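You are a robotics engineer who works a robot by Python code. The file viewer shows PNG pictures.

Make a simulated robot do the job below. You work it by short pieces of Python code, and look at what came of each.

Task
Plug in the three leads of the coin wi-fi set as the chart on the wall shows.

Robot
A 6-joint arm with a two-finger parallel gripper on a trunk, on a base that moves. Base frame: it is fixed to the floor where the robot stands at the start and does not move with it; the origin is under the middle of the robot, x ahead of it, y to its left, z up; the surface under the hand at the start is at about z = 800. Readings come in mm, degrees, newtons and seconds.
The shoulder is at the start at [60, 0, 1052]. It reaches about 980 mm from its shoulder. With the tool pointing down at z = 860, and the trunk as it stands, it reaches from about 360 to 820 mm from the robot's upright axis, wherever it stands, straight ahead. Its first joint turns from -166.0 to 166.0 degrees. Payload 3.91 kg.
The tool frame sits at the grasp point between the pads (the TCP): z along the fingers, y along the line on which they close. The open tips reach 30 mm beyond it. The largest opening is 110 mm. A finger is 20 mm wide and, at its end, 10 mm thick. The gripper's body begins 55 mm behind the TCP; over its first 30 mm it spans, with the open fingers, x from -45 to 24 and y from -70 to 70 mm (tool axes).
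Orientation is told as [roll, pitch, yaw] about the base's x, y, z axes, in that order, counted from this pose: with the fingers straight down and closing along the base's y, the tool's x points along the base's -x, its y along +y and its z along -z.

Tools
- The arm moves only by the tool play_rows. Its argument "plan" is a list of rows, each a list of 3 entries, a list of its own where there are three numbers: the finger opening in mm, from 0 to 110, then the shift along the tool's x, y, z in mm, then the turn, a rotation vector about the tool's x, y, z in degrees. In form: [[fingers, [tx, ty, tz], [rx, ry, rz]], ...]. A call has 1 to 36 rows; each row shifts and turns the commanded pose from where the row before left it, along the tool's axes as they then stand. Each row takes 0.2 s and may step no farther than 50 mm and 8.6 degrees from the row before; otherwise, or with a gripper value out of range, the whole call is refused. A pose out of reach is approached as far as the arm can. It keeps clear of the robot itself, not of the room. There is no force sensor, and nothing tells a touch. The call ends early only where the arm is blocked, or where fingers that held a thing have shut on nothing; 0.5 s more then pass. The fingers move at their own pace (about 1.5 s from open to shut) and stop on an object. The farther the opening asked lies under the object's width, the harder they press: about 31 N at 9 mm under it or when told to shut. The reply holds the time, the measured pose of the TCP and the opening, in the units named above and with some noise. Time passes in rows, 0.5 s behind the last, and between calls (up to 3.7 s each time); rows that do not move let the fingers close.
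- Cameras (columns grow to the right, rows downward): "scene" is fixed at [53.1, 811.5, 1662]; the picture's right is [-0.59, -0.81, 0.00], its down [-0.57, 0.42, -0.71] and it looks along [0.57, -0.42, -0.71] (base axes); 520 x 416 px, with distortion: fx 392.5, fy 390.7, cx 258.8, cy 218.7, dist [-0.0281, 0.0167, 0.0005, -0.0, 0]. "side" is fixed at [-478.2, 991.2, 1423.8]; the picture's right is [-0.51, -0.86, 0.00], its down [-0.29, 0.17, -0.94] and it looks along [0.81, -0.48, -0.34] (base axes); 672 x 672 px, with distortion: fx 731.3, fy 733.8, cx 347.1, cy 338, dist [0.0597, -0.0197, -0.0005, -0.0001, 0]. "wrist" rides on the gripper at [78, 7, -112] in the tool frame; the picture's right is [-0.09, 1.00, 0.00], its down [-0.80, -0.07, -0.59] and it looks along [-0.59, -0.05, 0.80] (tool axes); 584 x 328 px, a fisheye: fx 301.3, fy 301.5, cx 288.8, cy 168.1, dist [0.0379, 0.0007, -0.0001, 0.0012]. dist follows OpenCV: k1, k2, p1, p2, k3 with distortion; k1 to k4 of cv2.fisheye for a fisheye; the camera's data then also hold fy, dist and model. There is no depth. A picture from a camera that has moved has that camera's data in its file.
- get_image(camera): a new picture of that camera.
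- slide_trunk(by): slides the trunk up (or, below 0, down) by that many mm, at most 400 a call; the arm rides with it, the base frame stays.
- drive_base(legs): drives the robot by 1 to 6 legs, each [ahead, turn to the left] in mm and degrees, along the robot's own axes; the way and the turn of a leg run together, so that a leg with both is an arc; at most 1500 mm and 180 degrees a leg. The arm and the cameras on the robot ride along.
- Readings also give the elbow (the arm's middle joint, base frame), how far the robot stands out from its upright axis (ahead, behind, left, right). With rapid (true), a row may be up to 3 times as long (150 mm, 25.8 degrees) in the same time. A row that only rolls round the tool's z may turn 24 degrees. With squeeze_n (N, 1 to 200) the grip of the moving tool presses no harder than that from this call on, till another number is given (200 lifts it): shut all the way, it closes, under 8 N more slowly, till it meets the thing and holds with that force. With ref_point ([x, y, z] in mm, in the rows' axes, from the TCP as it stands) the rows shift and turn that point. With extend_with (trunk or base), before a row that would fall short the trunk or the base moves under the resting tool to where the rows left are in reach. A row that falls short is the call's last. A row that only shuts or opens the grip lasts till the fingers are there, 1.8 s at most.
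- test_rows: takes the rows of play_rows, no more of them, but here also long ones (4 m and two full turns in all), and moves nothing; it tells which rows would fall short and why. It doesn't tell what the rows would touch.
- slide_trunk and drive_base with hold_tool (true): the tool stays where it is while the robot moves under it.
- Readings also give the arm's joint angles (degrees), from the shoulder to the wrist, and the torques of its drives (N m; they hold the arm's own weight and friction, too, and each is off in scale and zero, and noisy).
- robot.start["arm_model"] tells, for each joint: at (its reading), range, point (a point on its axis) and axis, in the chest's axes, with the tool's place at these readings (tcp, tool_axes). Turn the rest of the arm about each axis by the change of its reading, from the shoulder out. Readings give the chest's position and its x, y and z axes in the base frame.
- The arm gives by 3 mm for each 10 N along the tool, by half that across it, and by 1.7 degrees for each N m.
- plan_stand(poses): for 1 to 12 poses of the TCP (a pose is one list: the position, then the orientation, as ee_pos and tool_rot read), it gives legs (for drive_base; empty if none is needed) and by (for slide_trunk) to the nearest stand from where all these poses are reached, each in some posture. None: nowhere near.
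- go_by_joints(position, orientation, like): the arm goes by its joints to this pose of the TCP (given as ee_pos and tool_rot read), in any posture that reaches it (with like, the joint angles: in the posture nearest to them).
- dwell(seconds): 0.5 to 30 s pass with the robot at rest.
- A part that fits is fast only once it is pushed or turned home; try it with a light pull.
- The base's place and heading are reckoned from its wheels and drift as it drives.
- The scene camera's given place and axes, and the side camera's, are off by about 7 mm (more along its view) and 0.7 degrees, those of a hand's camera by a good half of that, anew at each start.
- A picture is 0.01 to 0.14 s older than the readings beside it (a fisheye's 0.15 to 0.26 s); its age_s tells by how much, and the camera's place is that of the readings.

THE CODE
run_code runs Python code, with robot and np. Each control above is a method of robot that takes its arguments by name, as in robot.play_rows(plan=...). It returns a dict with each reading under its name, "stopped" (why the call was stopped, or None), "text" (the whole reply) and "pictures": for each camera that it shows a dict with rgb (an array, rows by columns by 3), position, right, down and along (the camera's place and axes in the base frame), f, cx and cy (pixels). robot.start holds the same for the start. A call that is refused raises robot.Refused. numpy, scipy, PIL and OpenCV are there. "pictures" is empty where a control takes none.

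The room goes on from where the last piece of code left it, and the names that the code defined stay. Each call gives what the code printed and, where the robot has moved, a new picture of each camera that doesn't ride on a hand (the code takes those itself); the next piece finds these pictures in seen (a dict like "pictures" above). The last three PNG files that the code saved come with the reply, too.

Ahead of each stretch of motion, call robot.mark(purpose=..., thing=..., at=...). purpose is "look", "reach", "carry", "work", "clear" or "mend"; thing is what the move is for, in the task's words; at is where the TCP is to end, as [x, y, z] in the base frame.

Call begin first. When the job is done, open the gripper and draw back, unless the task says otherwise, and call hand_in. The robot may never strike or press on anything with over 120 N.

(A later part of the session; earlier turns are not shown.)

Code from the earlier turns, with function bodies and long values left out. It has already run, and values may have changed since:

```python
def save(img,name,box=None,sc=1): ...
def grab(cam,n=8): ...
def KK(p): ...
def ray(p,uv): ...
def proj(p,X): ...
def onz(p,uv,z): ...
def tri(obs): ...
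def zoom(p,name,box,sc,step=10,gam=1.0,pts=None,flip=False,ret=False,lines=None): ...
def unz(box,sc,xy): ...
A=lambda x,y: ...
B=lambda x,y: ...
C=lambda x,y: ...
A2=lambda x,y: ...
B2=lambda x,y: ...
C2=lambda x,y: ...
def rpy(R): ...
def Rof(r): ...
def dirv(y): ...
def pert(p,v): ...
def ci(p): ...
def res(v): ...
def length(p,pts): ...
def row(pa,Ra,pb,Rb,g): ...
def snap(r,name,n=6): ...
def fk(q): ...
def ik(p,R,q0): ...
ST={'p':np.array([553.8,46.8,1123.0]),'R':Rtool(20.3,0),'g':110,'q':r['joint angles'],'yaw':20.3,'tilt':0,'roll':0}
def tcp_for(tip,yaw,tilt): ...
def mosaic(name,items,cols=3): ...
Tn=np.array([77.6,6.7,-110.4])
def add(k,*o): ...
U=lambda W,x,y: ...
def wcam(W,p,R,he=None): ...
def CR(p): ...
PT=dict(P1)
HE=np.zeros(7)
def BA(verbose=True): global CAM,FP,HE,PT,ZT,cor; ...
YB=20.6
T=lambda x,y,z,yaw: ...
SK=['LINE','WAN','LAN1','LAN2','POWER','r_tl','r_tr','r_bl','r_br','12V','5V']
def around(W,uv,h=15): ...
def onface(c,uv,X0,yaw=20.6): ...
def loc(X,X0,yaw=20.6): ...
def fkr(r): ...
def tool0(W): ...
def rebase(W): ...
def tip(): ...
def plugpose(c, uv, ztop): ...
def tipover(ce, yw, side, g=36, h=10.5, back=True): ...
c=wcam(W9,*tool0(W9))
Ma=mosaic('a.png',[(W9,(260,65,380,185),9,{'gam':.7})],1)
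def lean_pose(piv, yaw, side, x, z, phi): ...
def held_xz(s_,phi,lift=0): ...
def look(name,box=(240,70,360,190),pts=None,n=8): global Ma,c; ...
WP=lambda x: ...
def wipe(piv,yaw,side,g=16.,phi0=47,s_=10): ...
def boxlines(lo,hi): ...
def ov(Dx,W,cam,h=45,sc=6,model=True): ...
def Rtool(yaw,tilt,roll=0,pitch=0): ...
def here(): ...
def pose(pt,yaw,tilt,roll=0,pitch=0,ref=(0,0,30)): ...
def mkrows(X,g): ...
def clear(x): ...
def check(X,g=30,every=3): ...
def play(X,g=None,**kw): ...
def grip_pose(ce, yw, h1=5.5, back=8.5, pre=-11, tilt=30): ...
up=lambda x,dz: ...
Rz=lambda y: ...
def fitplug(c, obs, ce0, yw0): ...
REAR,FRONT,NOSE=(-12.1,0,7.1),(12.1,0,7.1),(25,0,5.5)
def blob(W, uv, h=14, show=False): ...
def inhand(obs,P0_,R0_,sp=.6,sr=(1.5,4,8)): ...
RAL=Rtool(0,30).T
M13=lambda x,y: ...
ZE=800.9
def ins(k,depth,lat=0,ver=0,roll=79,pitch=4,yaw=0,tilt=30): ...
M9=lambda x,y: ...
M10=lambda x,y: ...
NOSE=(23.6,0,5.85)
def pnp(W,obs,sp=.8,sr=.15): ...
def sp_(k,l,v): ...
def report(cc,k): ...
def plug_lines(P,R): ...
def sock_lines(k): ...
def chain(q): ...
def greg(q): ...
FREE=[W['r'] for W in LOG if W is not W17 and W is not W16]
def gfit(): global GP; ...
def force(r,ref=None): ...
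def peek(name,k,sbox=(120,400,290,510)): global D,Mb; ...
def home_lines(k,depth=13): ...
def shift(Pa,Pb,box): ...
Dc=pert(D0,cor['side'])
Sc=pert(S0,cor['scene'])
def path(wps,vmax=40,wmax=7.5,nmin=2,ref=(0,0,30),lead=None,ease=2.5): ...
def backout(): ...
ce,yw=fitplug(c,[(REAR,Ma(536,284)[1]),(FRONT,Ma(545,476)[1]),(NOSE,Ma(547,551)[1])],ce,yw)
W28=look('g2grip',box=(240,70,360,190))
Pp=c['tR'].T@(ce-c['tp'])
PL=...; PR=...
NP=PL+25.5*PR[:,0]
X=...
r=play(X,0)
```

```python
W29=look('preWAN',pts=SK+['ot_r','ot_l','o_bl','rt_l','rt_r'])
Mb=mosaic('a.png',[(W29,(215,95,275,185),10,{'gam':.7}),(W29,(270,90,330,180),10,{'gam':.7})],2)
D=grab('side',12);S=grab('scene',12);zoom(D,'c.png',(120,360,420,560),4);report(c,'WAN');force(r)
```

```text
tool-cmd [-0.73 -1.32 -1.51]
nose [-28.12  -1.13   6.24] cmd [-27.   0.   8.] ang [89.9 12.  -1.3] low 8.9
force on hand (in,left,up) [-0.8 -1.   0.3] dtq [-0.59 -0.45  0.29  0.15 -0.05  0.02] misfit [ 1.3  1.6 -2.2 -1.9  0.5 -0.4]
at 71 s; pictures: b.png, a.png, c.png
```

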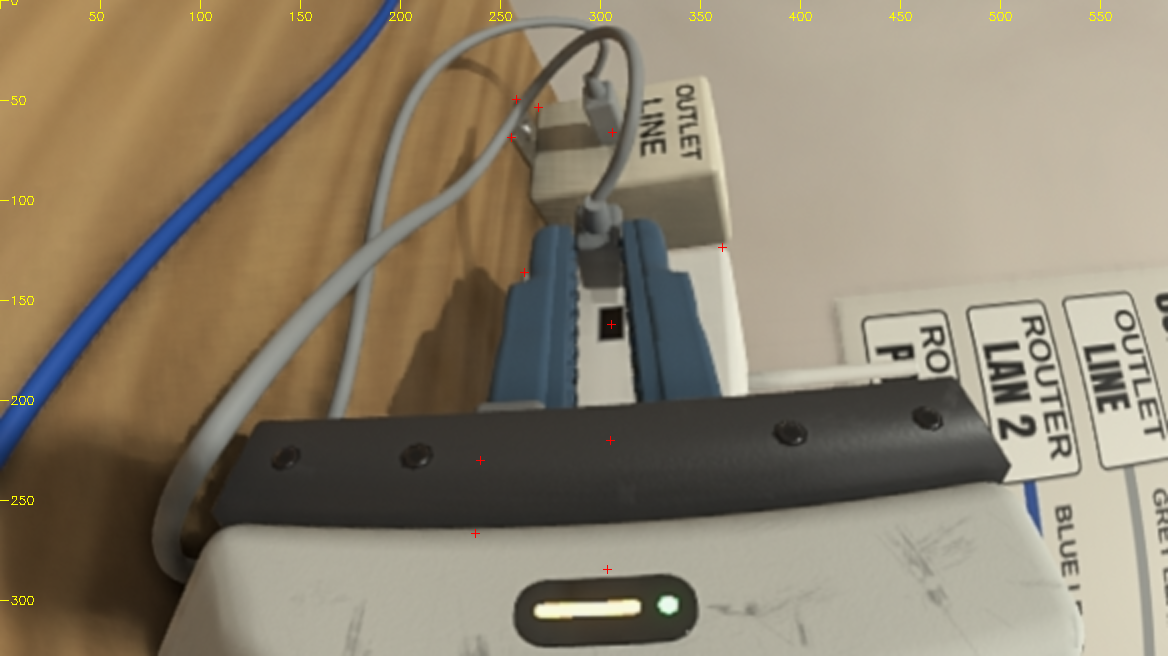

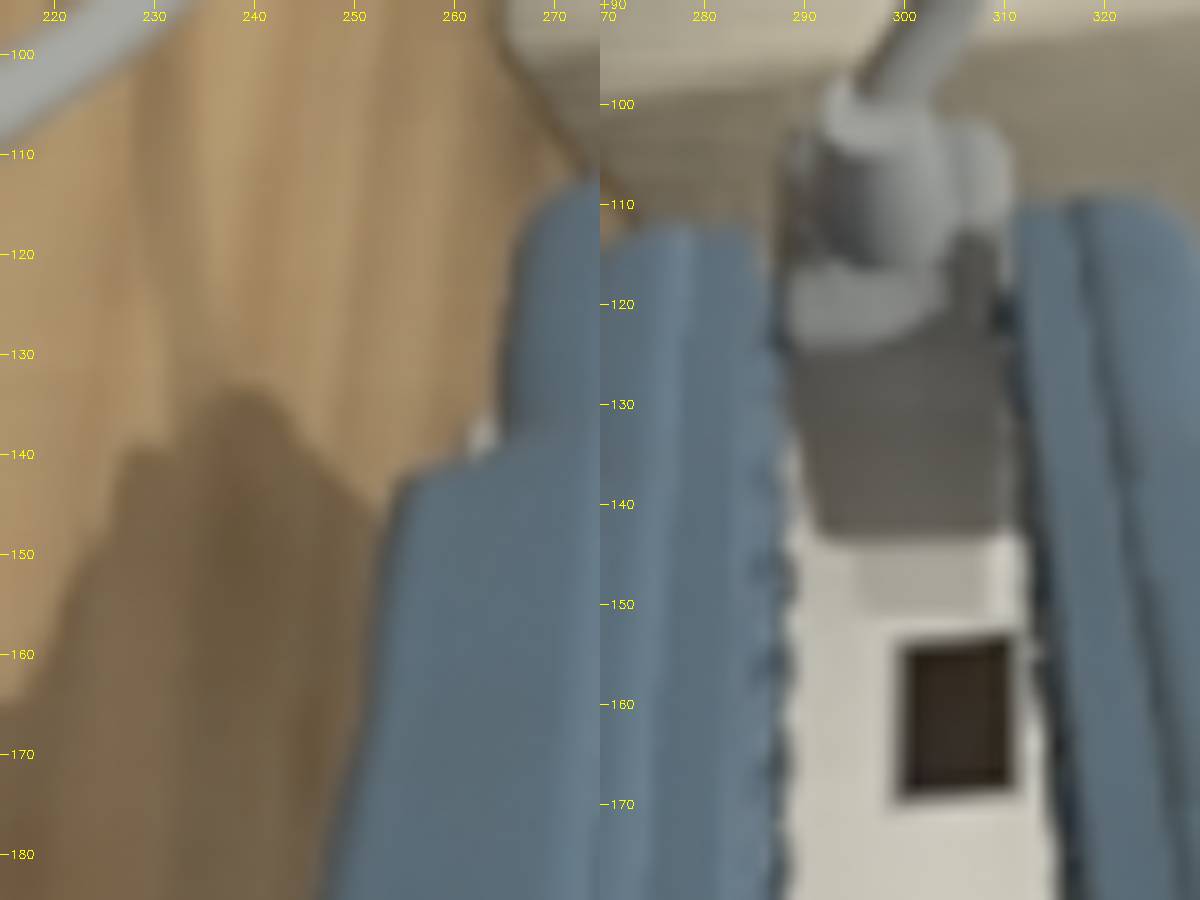

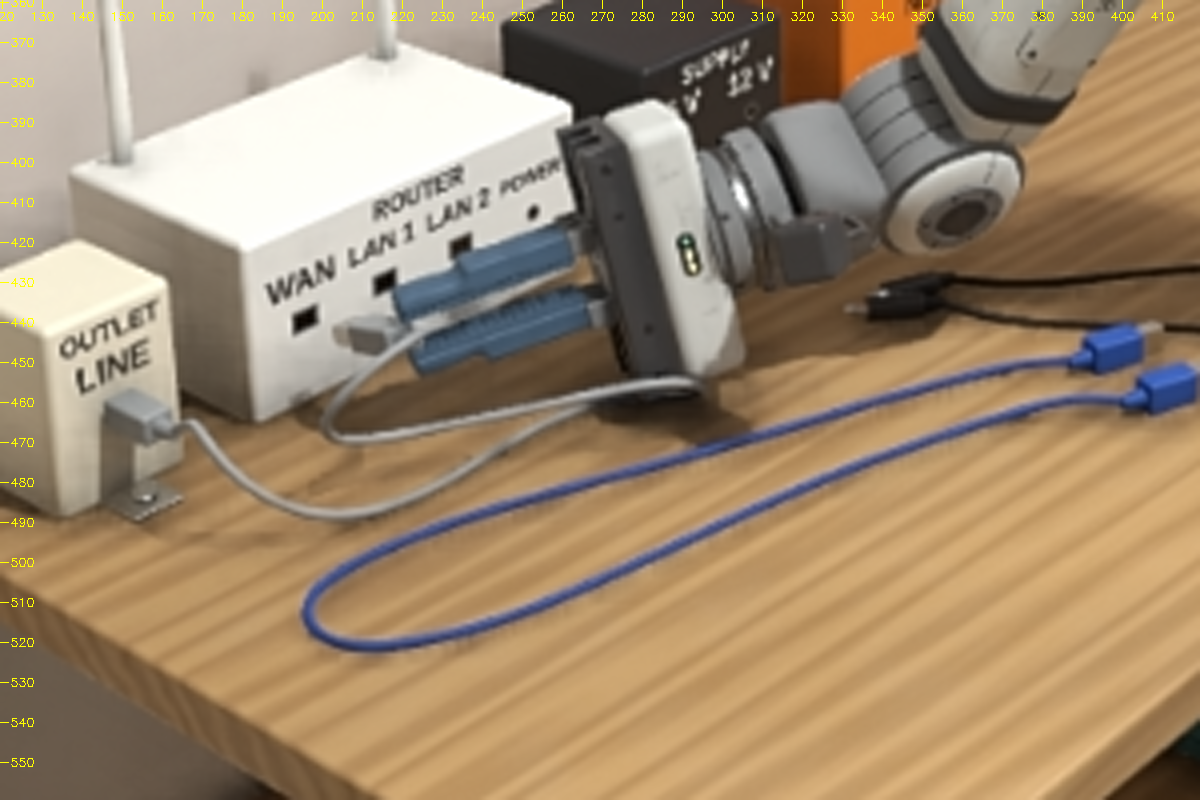

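```python
for uv in [(190,100),(180,150),(170,200),(168,207)]: print(loc(onz(c,uv,ZE+2.3),PT['WAN']).round())
for xy in [(450,475),(560,412),(620,400),(680,395),(705,385)]: print('side',loc(onz(Dc,unz((120,360),4,xy),ZE+2.3),PT['WAN']).round())
for d,v,ro,pi in [(-27,8,86,13),(-5,.5,84,12),(3,0,84,12),(12,0,78,1.6)]:
    x=ins('WAN',d,0,v,ro,pi);R=Rtool(*x[3:]);print(d,[(loc(x[:3]+R@b,PT['WAN'])+[0,0,38]).round() for b in [(24,-54,-55),(24,-54,-75),(24,-52,-100),(-24,-54,-55)]])
add('WAN',Mb(955,718));W29['loose']=1.5
c29=pnp(W29,[(PT['WAN'],Mb(955,718)[1],.15)])
OBS=[((-12.1,0,-7.1),Mb(897,117)[1]),((-12.1,-6.5,0),Mb(777,230)[1]),((-12.1,6.5,0),Mb(1012,222)[1]),((12.1,-4,7.1),Mb(848,542)[1]),((12.1,4,7.1),Mb(978,537)[1]),(NOSE,Mb(925,615)[1])]
PL,PR=inhand(OBS,PL,PR,sp=1.,sr=(2,3,3));NP=PL+25.5*PR[:,0];print(PL,NP);report(c29,'WAN')
def overlay(cc,k,D,S,name='c.png'):
    Ls=plug_lines(cc['tp']+cc['tR']@PL,cc['tR']@PR)+sock_lines(k)
    P=(cc['tp']+cc['tR']@PL+PT[k])/2
    u,v=proj(Dc,P).round();b1=(u-20,v-16,u+24,v+19);u,v=proj(Sc,P).round();b2=(u-20,v-16,u+24,v+19)
    return mosaic(name,[(D,b1,14,{'gam':.8}),(D,b1,14,{'gam':.8,'lines':[proj(Dc,L) for L in Ls]}),(S,b2,14,{'gam':.8}),(S,b2,14,{'gam':.8,'lines':[proj(Sc,L) for L in Ls]})],2)
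overlay(c29,'WAN',D,S)
mosaic('a.png',[(W29,(280,25,330,85),12,{'gam':.9}),(S,(135,305,185,355),12,{'gam':.9})],2)
```

```text
[-95.  -2. -36.]
[-95. -31. -36.]
[-96. -56. -36.]
[-96. -59. -36.]
side [-94.   7. -36.]
side [-92. -57. -36.]
side [-105.  -80.  -36.]
side [-121.  -99.  -36.]
side [-124. -112.  -36.]
-27 [array([-130.,  -69.,   18.]), array([-139.,  -87.,   21.]), array([-151., -108.,   27.]), array([-89., -93.,  10.])]
-5 [array([-107.,  -71.,   11.]), array([-116.,  -88.,   15.]), array([-127., -110.,   21.]), array([-66., -95.,   5.])]
3 [array([-99., -71.,  10.]), array([-108.,  -88.,   14.]), array([-119., -110.,   21.]), array([-58., -95.,   4.])]
12 [array([-83., -76.,   0.]), array([-93., -93.,   4.]), array([-105., -113.,   11.]), array([-41., -99.,   4.])]
pnp [ 0.18 -0.14  0.11  0.   -0.01 -0.01] [0. 0.]
in hand [ 0.13 -0.08  0.9  -0.48  1.   -1.28] [-0.2  0.1 -0.1 -0.4  0.1 -0.1  0.1  0.3  0.3  0.6 -0.2 -0.5]
[-1.94   0.78  37.225] [-24.036   0.773  49.955]
nose [-27.81  -0.04   5.59] cmd [-26.82   1.28   7.23] ang [89.7 13.3 -0.3] low 9.0
at 71 s; pictures: c.png, a.png
```

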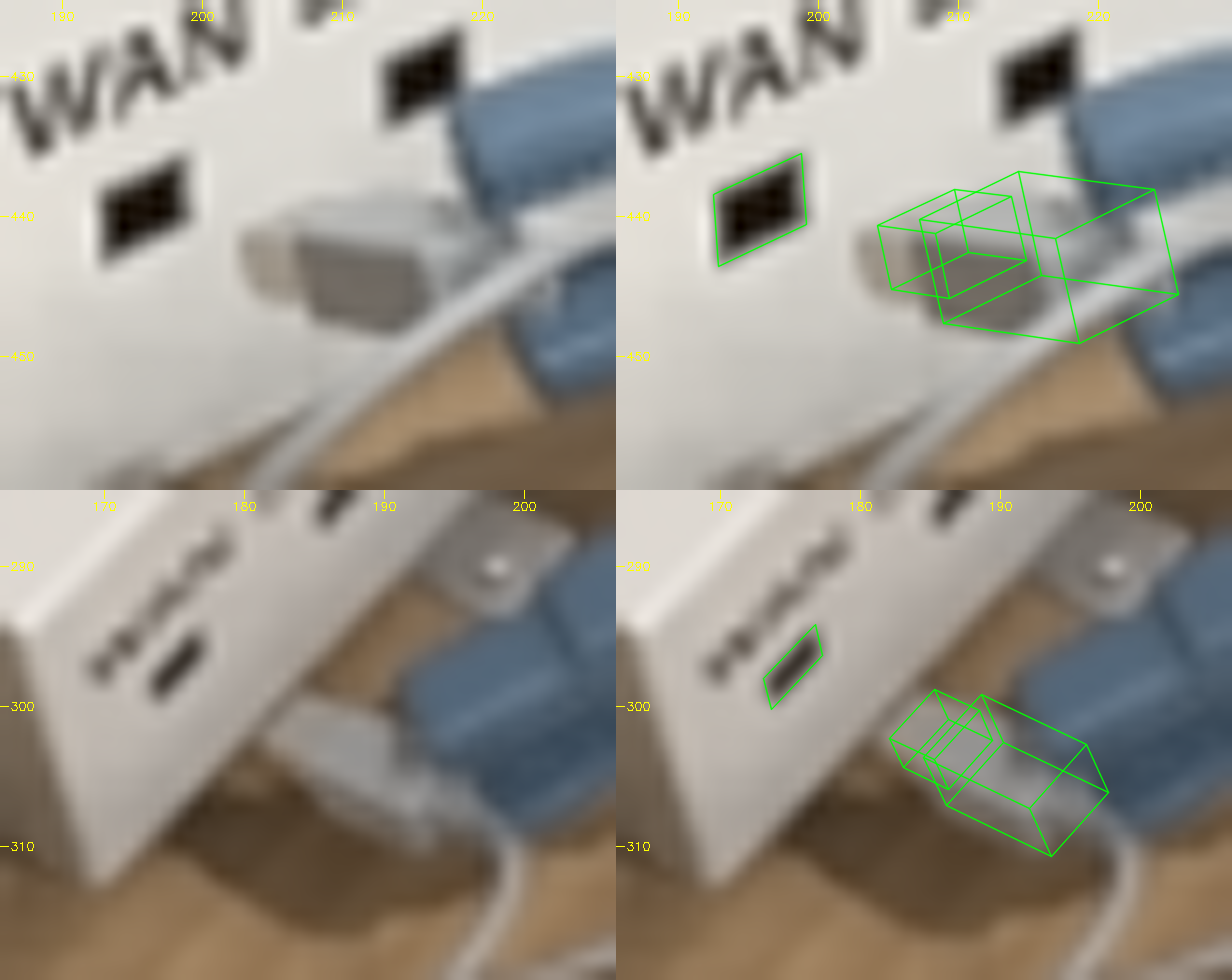

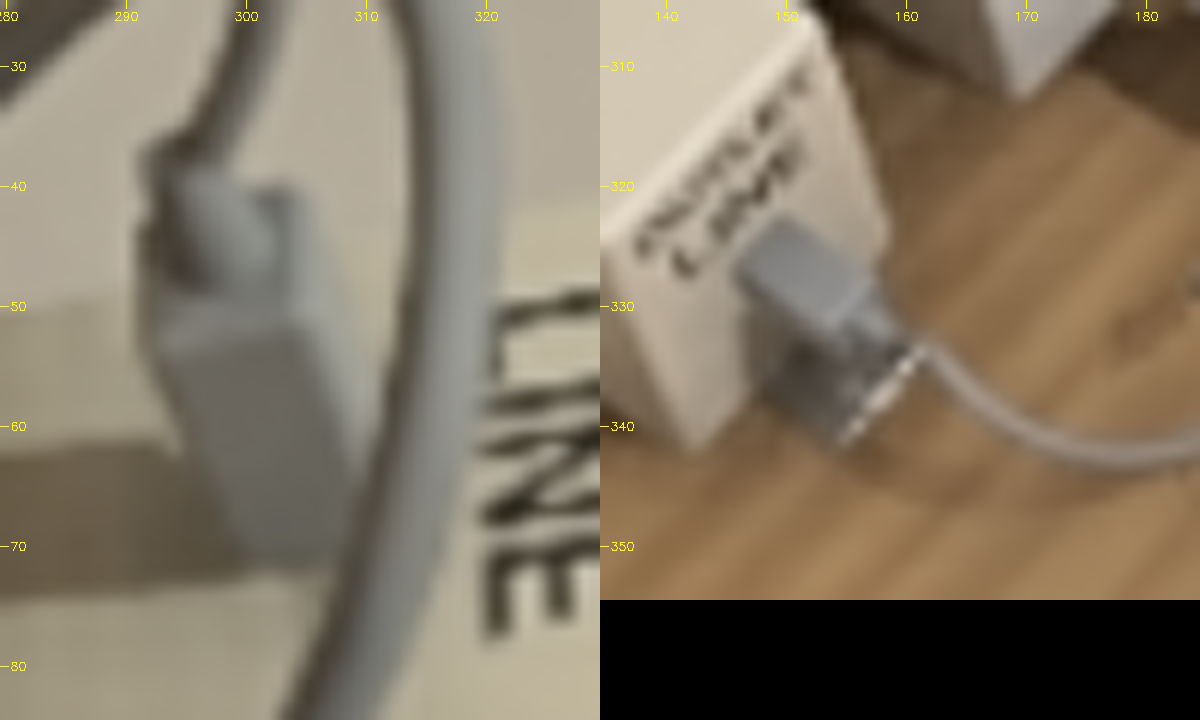

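```python
rayT=(PL-(Tn+HE[:3]));rayT/=np.linalg.norm(rayT)
PL=PL+1.2*rayT;NP=PL+25.5*PR[:,0];report(c29,'WAN')
def reb(cc,k=.8): ST['p']=ST['p']+k*(cc['tp']+cc['tR']@NP-ST['p']-ST['R']@NP)
reb(c29,.7)
x=ins('WAN',-6,0,.8,84,10.8);print(clear(x),clear(ins('WAN',12,0,0,77.3,2)))
r=play(path([ins('WAN',-14,0,4.5,85,12),x],vmax=8,ref=NP),0);force(r)
```

```text
nose [-26.83   0.58   5.29] cmd [-25.84   1.91   6.94] ang [89.7 13.3 -0.3] low 9.0
(np.float64(5.0), 22, 39) (np.float64(3.0), 23, 25)
t 73.0 stopped None rows 6 open 12.5 cmd [569.21 606.03 851.24  20.6   30.    84.    10.8 ] 
 meas-cmd [ 0.89  1.47 -0.04] [-0.09  0.15 -0.06] fk-cmd [0.77 0.85 0.04] 
 q [-19.1, 43.6, 0.0, 100.8, 126.1, 55.1, -54.7] tq [1.18, -23.87, -0.26, -5.16, 0.69, 1.04, -0.05] chest z 904.0
force on hand (in,left,up) [-0.1  0.4  0. ] dtq [0.22 0.57 0.42 0.2  0.04 0.02] misfit [ 0.4 -1.6 -1.7 -2.1 -1.3 -0.4]
at 73 s; pictures: scene, side
```

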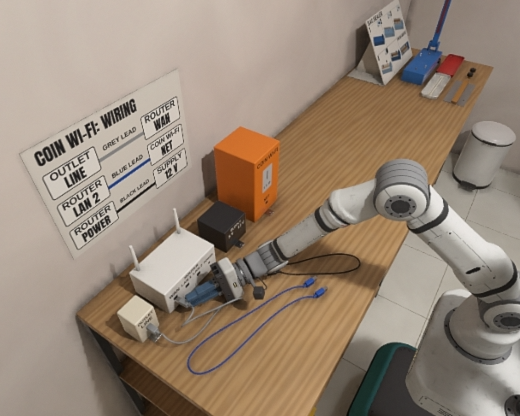

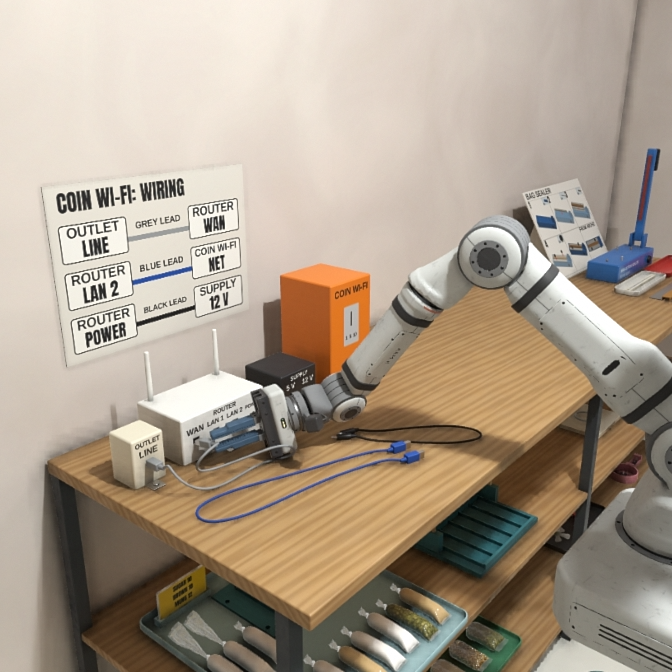

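```python
W30=peek('atWAN','WAN');S=grab('scene',10);overlay(c,'WAN',D,S)
```

```text
tool-cmd [ 0.44  0.62 -0.27]
nose [-5.38  0.37  0.35] cmd [-6.  -0.   0.8] ang [87.7 11.  -0.1] low 4.8
at 73 s; pictures: b.png, a.png, c.png
```

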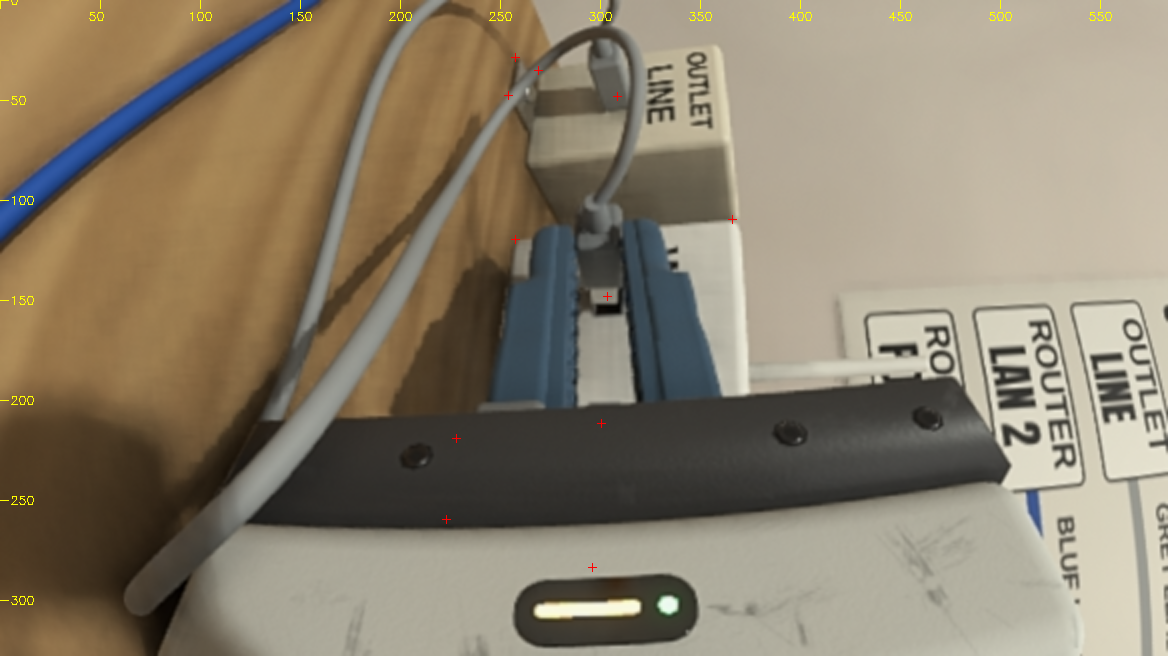

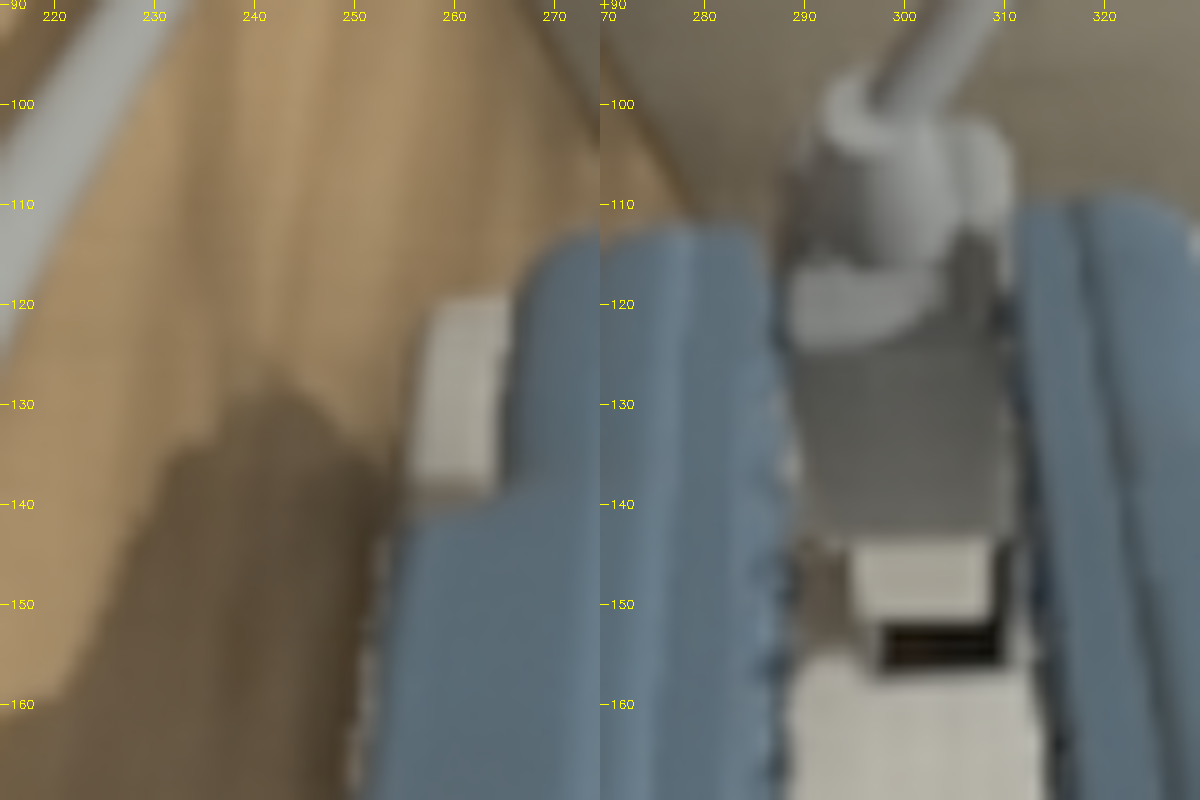

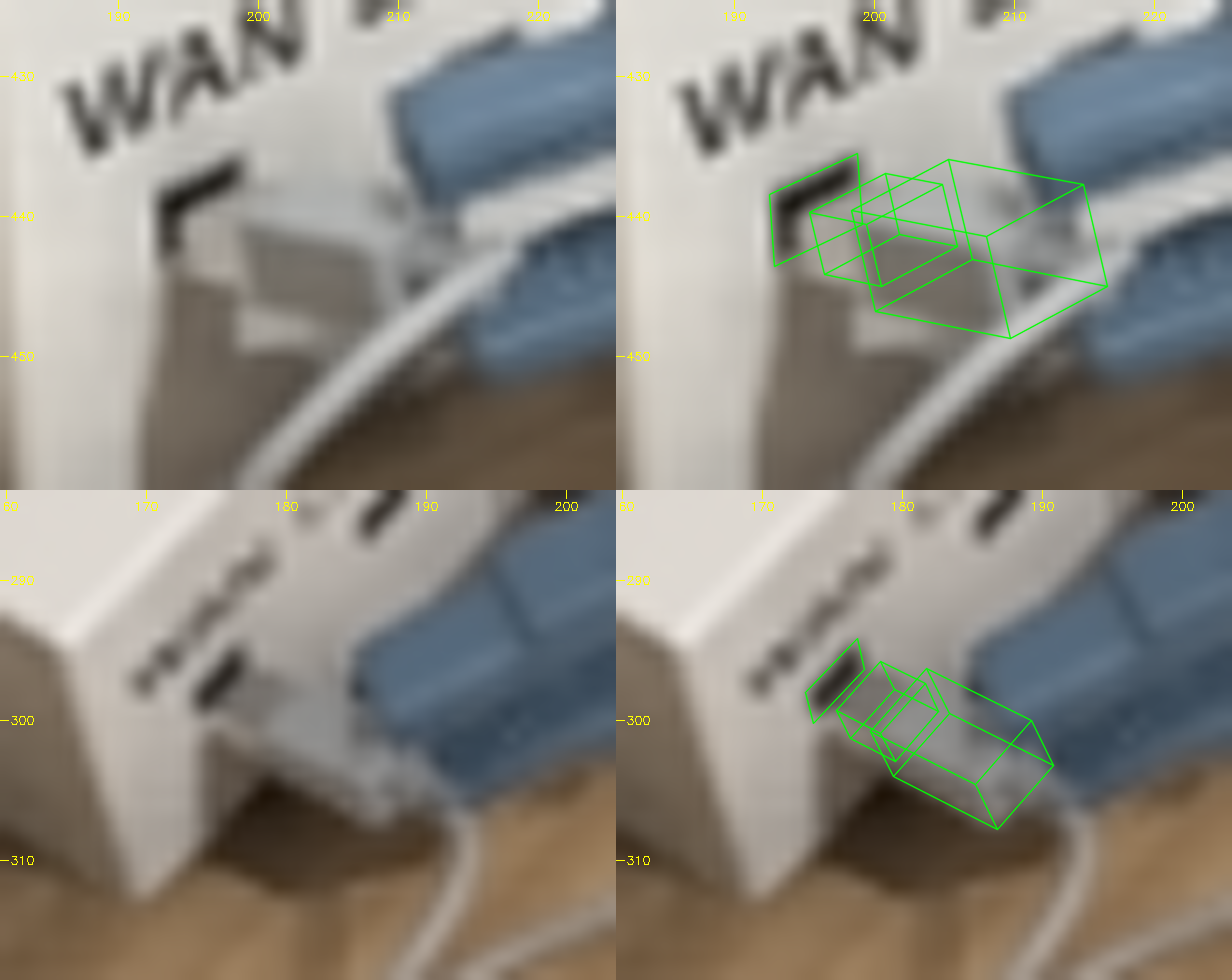

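```python
c30=pnp(W30,[(sp_('WAN',-6.7,0),Mb(940,675)[1],.15),(PT['r_bl'],Mb(428,298)[1],.7)]);report(c30,'WAN');reb(c30,.9)
FREE+=[W29['r'],W30['r']];gfit()
robot.mark(purpose='work',thing='grey lead, second plug: push it into ROUTER WAN',at=[float(v) for v in ins('WAN',12.5)[:3].round()])
X=np.array([ins('WAN',d,-.5,v,ro,p_) for d,v,ro,p_ in [(-3,.5,84,10.8),(0,.2,84,10.8),(2.5,0,84,10.8),(5,0,83.6,10.2)]])
r=play(X,0);force(r);W31=peek('inWAN','WAN',(160,385,330,495))
```

```text
pnp [-0.11  0.11 -0.38  0.01  0.01  0.  ] [-0.2 -0.   0.5 -0. ]
nose [-5.44  0.51 -0.03] cmd [-6.  -0.   0.8] ang [87.8 11.  -0.1] low 4.4
resid [0.325 0.522 0.178 0.093 0.071 0.04 ]
t 74.1 stopped None rows 4 open 12.5 cmd [579.6  609.42 850.18  20.6   30.    83.6   10.2 ] 
 meas-cmd [-1.9   0.58  1.32] [0.13 0.63 0.35] fk-cmd [-1.14 -0.17  0.71] 
 q [-18.6, 44.6, 0.0, 98.8, 124.7, 55.1, -53.8] tq [3.89, -24.17, -0.5, -7.18, 1.55, 0.36, -0.07] chest z 904.0
force on hand (in,left,up) [-6.   0.9  0.3] dtq [ 2.97  0.42 -1.69  1.01 -0.62 -0.01] misfit [-0.4 -1.5  0.3 -0.1 -0.9  0. ]
tool-cmd [-1.64 -0.48  0.76]
nose [ 3.02 -0.03  0.62] cmd [ 5.  -0.5  0. ] ang [87.7 10.6  0.4] low 4.7
at 74 s; pictures: scene, side, b.png, a.png, c.png
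```

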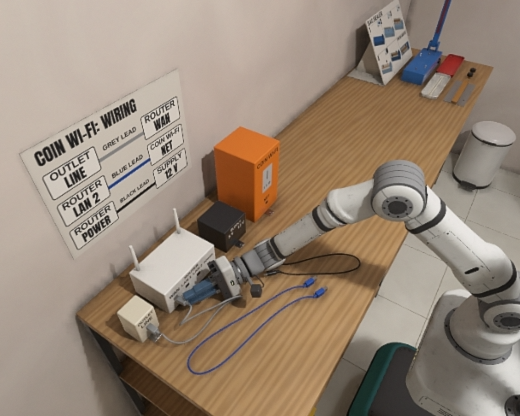

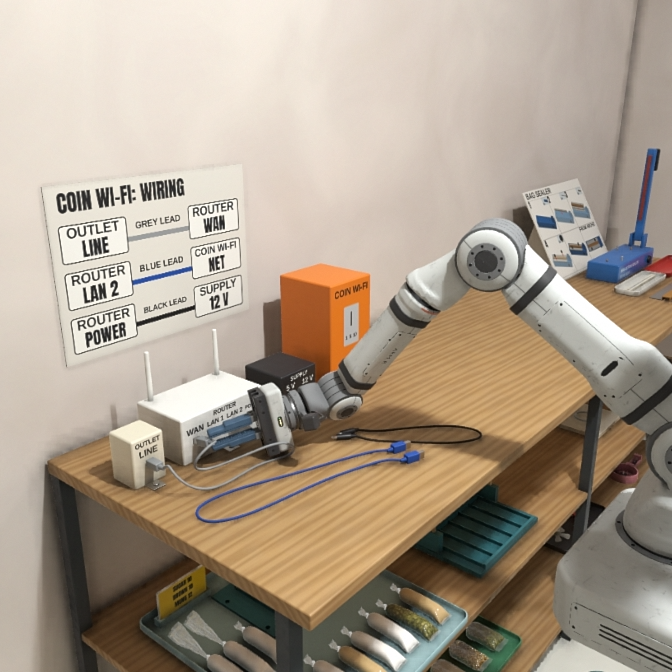

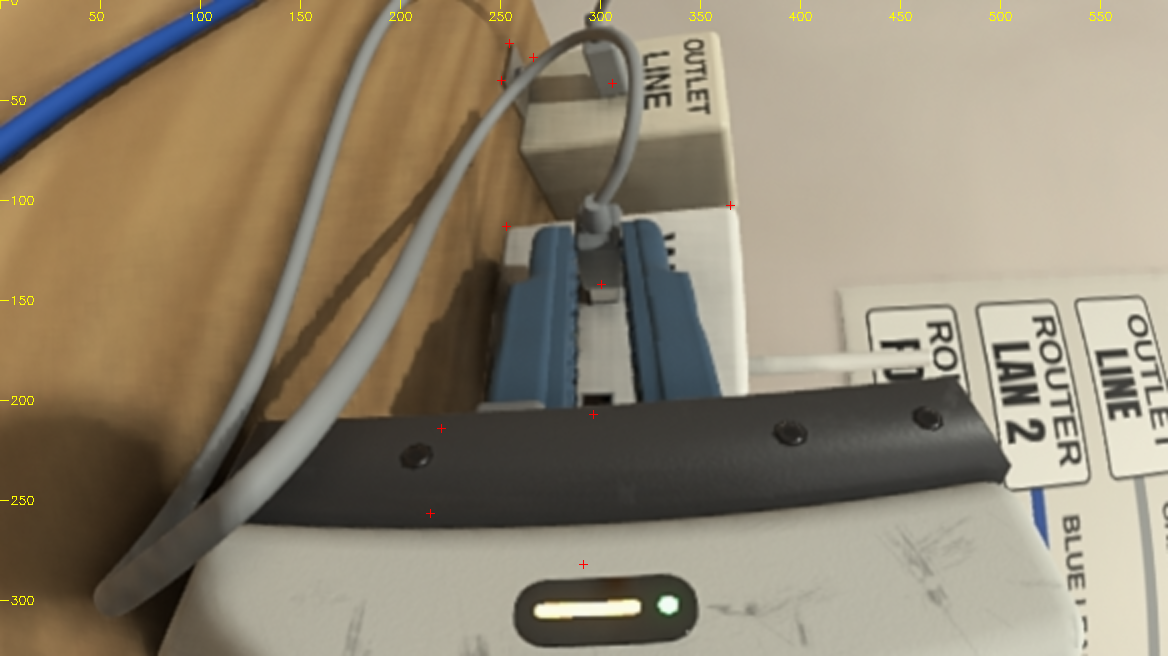

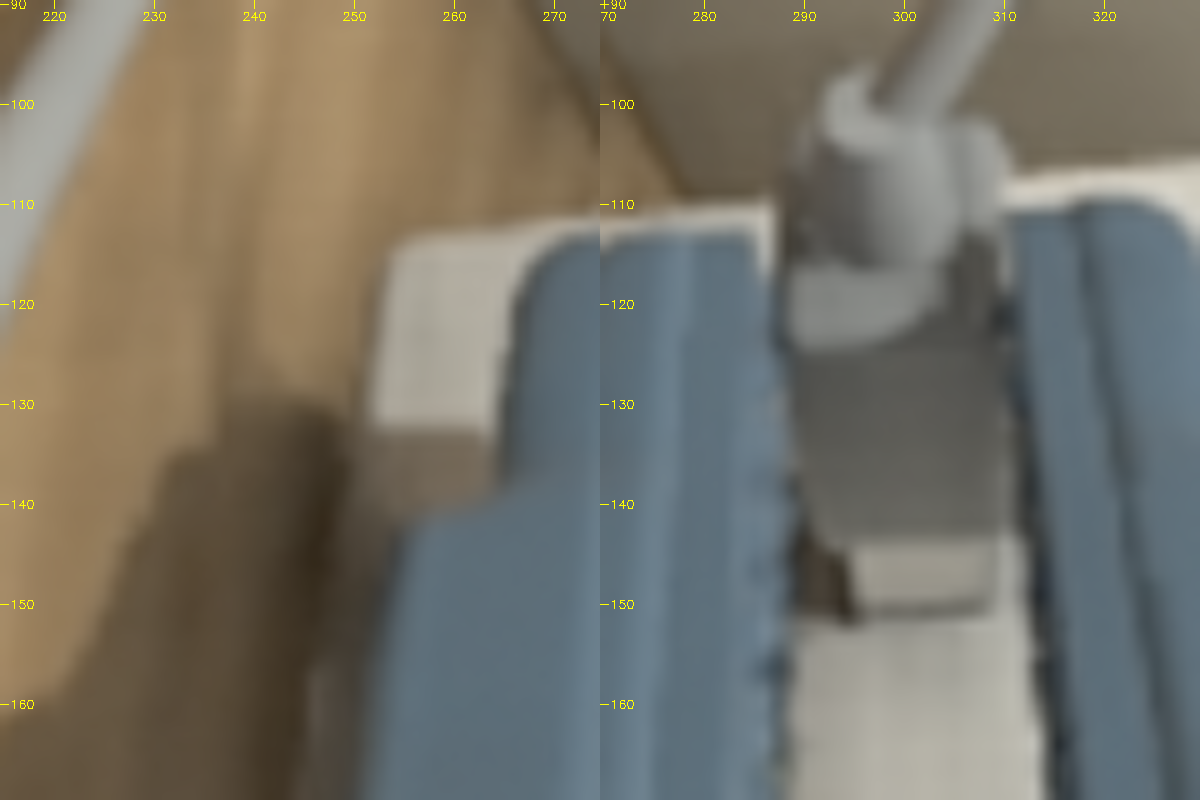

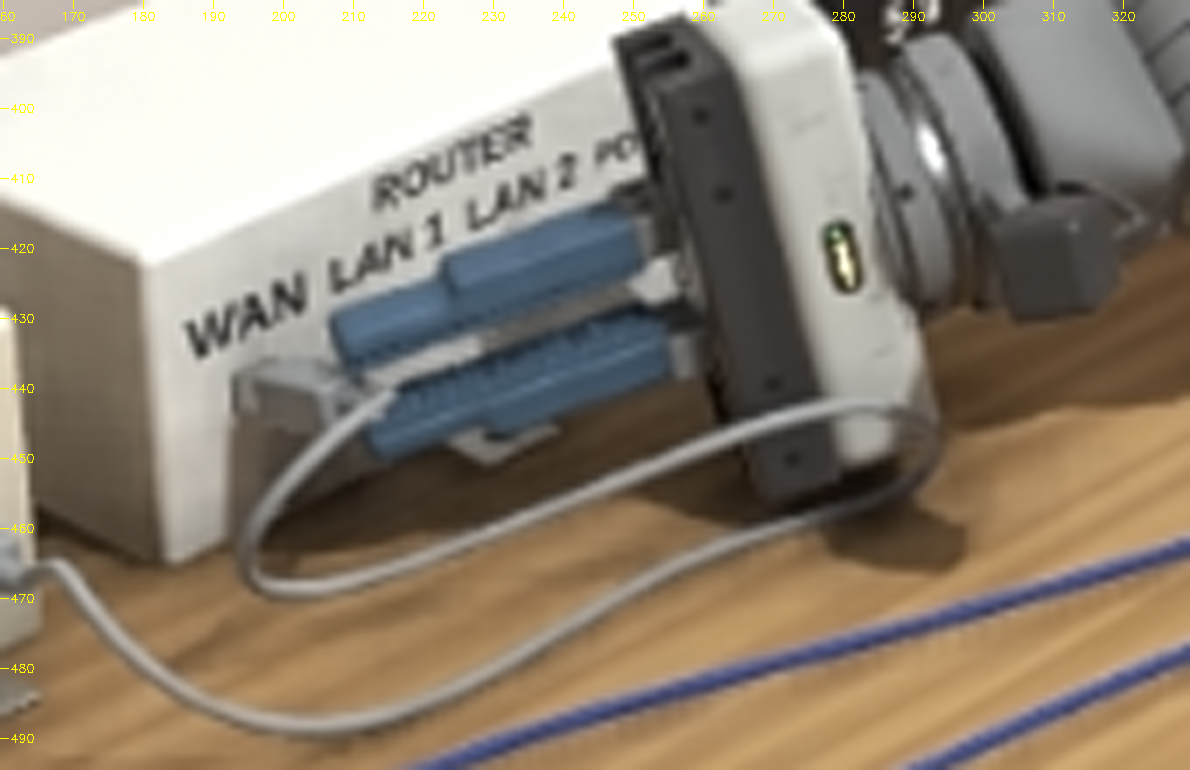

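```python
X=np.array([ins('WAN',d,-.4,v,ro,p_,y_) for d,v,ro,p_,y_ in [(7,0,82.7,9,-.2),(8.5,0,81.2,7,-.4),(10,0,79.6,4.9,-.6),(11.5,0,78,2.8,-.8),(13,0,77,1.3,-.9),(14.5,0,77,1.3,-1)]])
print([clear(x)[0] for x in X])
r=play(X,0);force(r)
```

```text
[np.float64(4.4), np.float64(4.9), np.float64(4.8), np.float64(3.4), np.float64(2.2), np.float64(2.2)]
t 75.9 stopped None rows 6 open 12.3 cmd [586.47 613.56 846.62  19.6   30.    77.     1.3 ] 
 meas-cmd [-3.37 -1.26 -0.12] [-0.08  0.44  0.78] fk-cmd [-4.1  -2.57 -0.42] 
 q [-19.1, 44.6, 0.0, 98.6, 126.3, 52.3, -65.3] tq [3.73, -25.27, -0.28, -9.13, 2.02, 0.39, -0.07] chest z 904.2
force on hand (in,left,up) [-10.8  -2.   -0.2] dtq [ 2.81 -0.64 -3.6   1.51 -0.59 -0.01] misfit [-0.1 -0.6 -0.  -0.2 -0.4 -0. ]
at 76 s; pictures: scene, side
```

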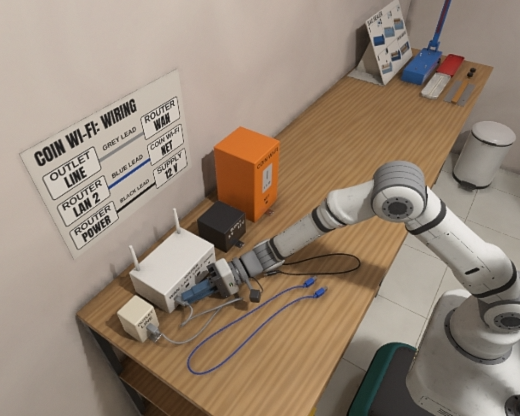

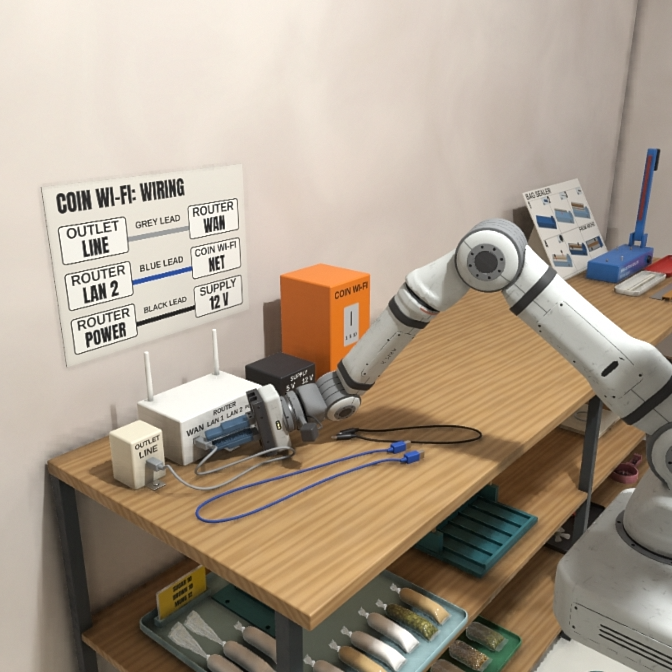

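```python
W32=peek('inWAN2','WAN',(160,385,330,495))
```

```text
tool-cmd [-3.94 -2.35 -0.77]
nose [ 9.53 -0.6  -1.12] cmd [14.5 -0.4  0. ] ang [80.8  1.8 -0.3] low 1.8
at 76 s; pictures: b.png, a.png, c.png
```

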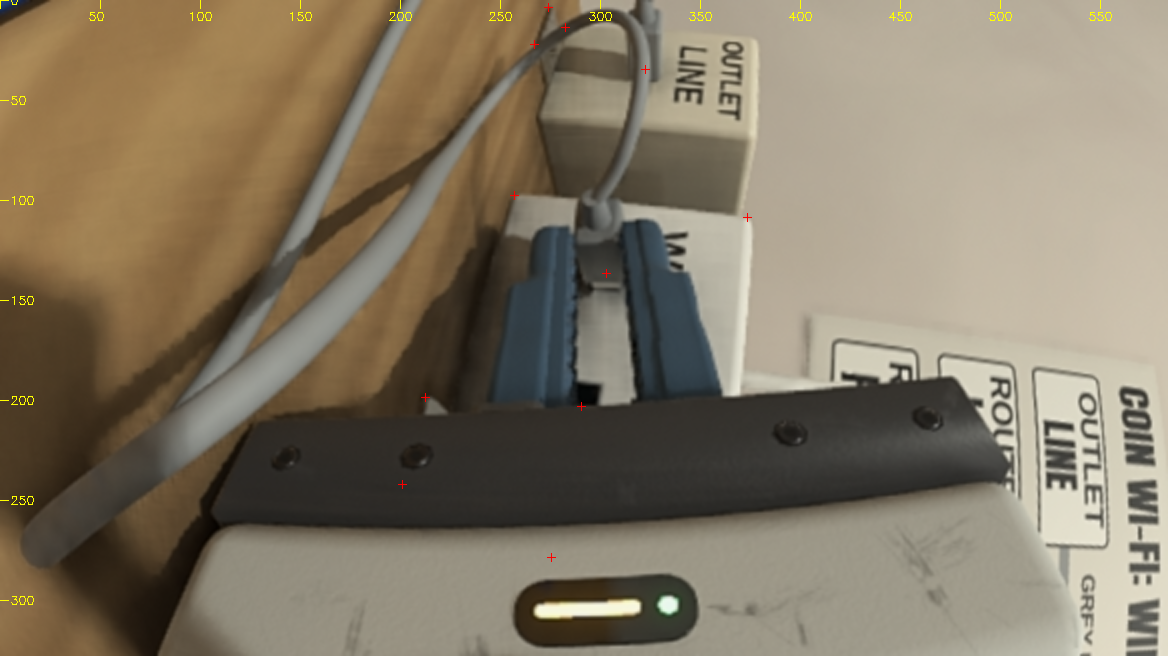

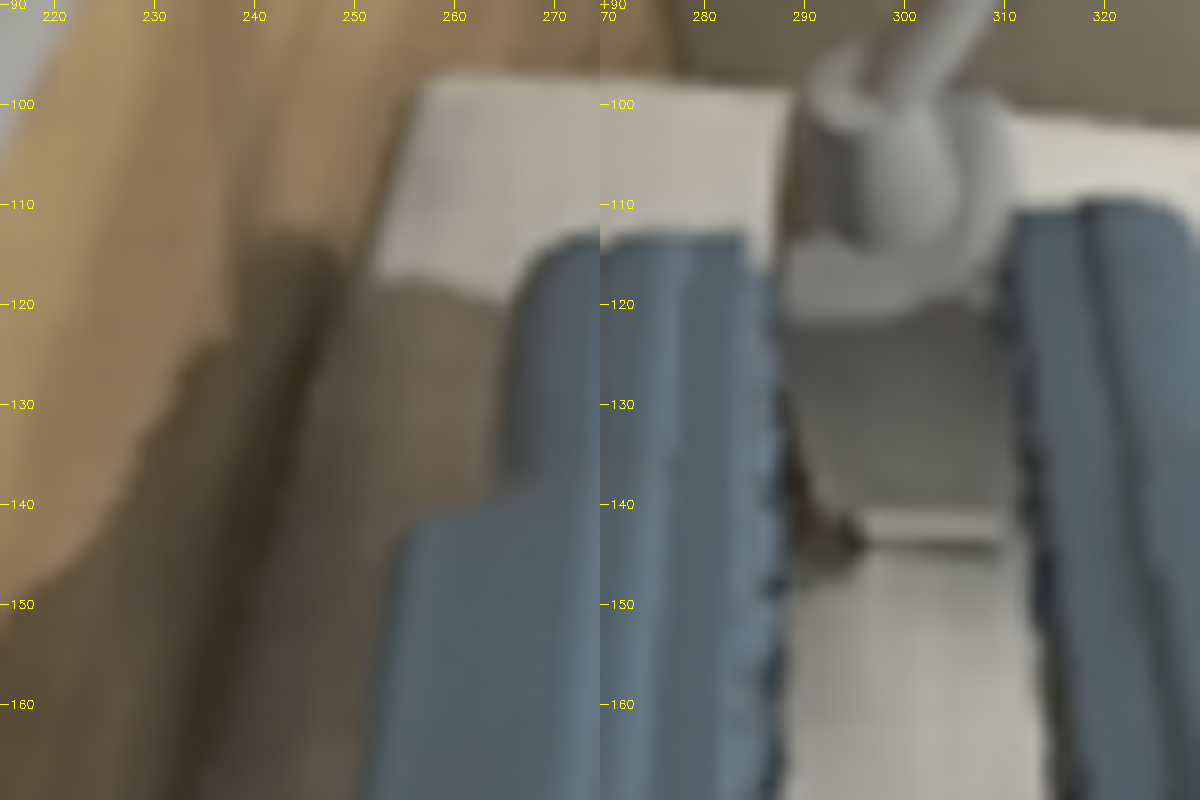

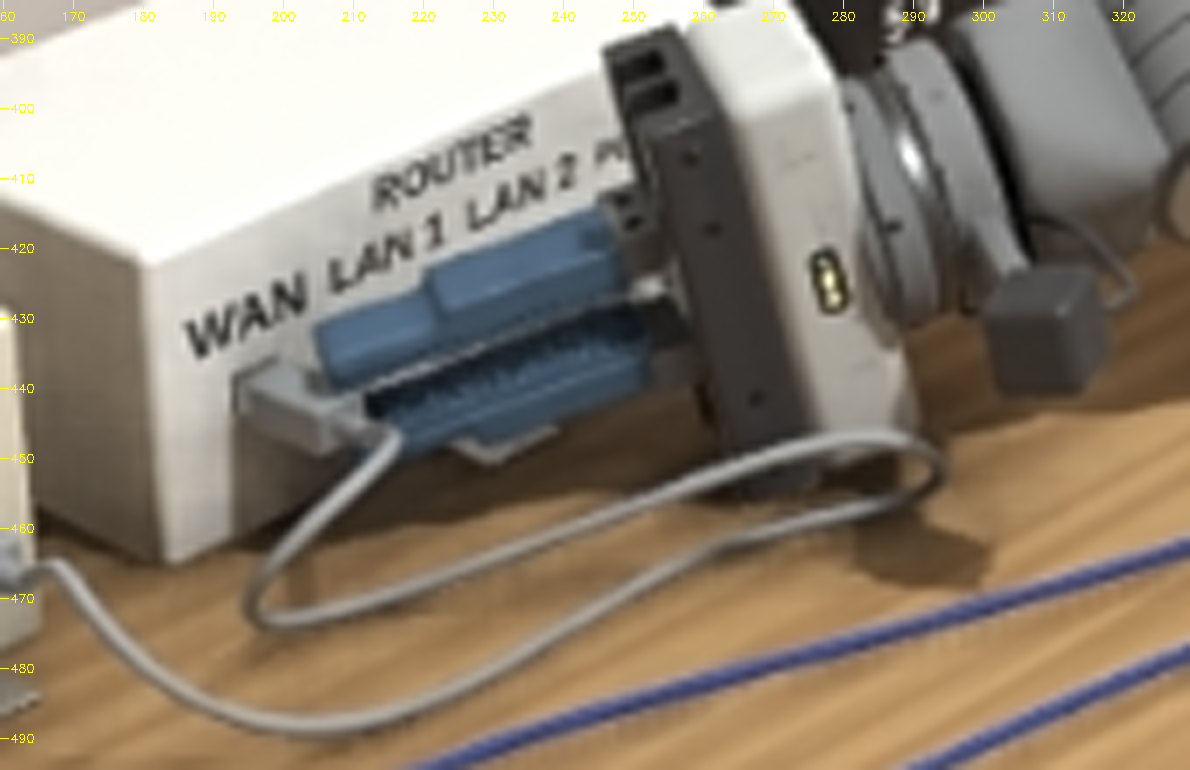

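```python
X=np.array([ins('WAN',d,-.8,.1,77.8,2.2,y_) for d,y_ in [(15.5,-1.1),(18,-1.3),(20.5,-1.5),(23,-1.7),(25.5,-1.9)]])
print([clear(x)[0] for x in X])
r=play(X,0,squeeze_n=22);force(r)
```

```text
[np.float64(2.8), np.float64(2.8), np.float64(2.8), np.float64(2.8), np.float64(2.8)]
t 77.1 stopped None rows 5 open 12.3 cmd [596.34 617.54 847.02  18.7   30.    77.8    2.2 ] 
 meas-cmd [-6.84 -3.44 -0.62] [-0.34  0.41  1.41] fk-cmd [-8.5  -4.41 -1.71] 
 q [-18.9, 45.3, 0.0, 97.1, 125.6, 51.8, -63.3] tq [7.47, -26.64, -0.43, -12.75, 3.65, -0.42, -0.07] chest z 903.9
force on hand (in,left,up) [-21.9  -2.7  -0.5] dtq [ 6.55 -1.77 -7.16  3.13 -1.39 -0.01] misfit [ 0.  -0.2 -0.1 -0.2 -0.2 -0.5]
at 77 s; pictures: scene, side
```

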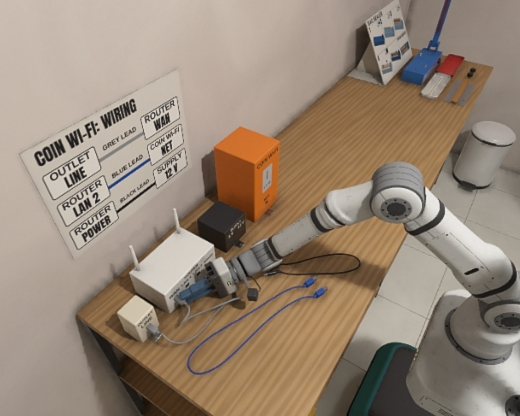

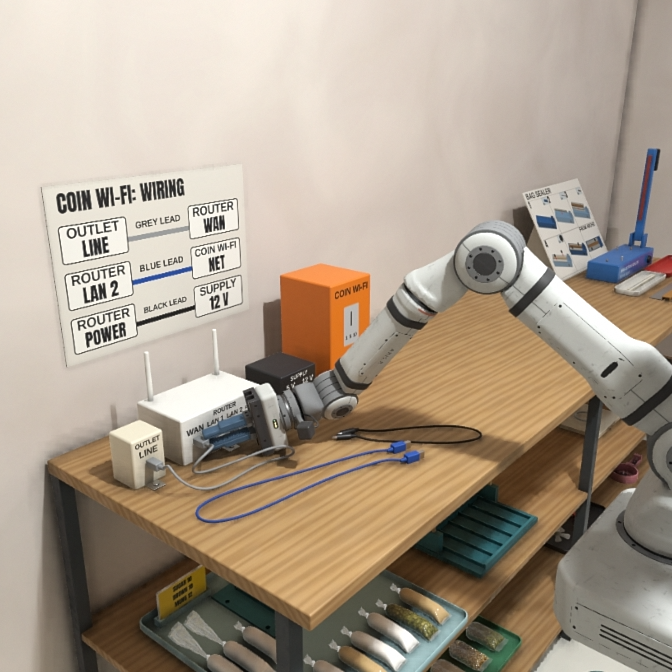

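```python
def homeview(k,*DS):
    g={'gam':.8};P=PT[k]-dirv(YB)*12;it=[]
    for cc,j in ((Dc,0),(Sc,1)):
        u,v=proj(cc,P).round();b=(u-15,v-14,u+17,v+14)
        it+=[(x[j],b,13,g) for x in DS]+[(DS[-1][j],b,13,dict(g,lines=[proj(cc,L) for L in home_lines(k)]))]
    mosaic('c.png',it,len(DS)+1)
    u,v=proj(Dc,P).round().astype(int)
    if len(DS)>1: print('shift',shift(DS[-2][0],DS[-1][0],(u-4,v,u+6,v+8)))
W33=peek('inWAN3','WAN');A33=(D,grab('scene',10));homeview('WAN',A33)
```

```text
tool-cmd [-7.88 -4.12 -1.25]
nose [15.86 -0.76 -1.7 ] cmd [25.5 -0.8  0.1] ang [81.3  2.7 -0.6] low 2.2
at 77 s; pictures: b.png, a.png, c.png
```

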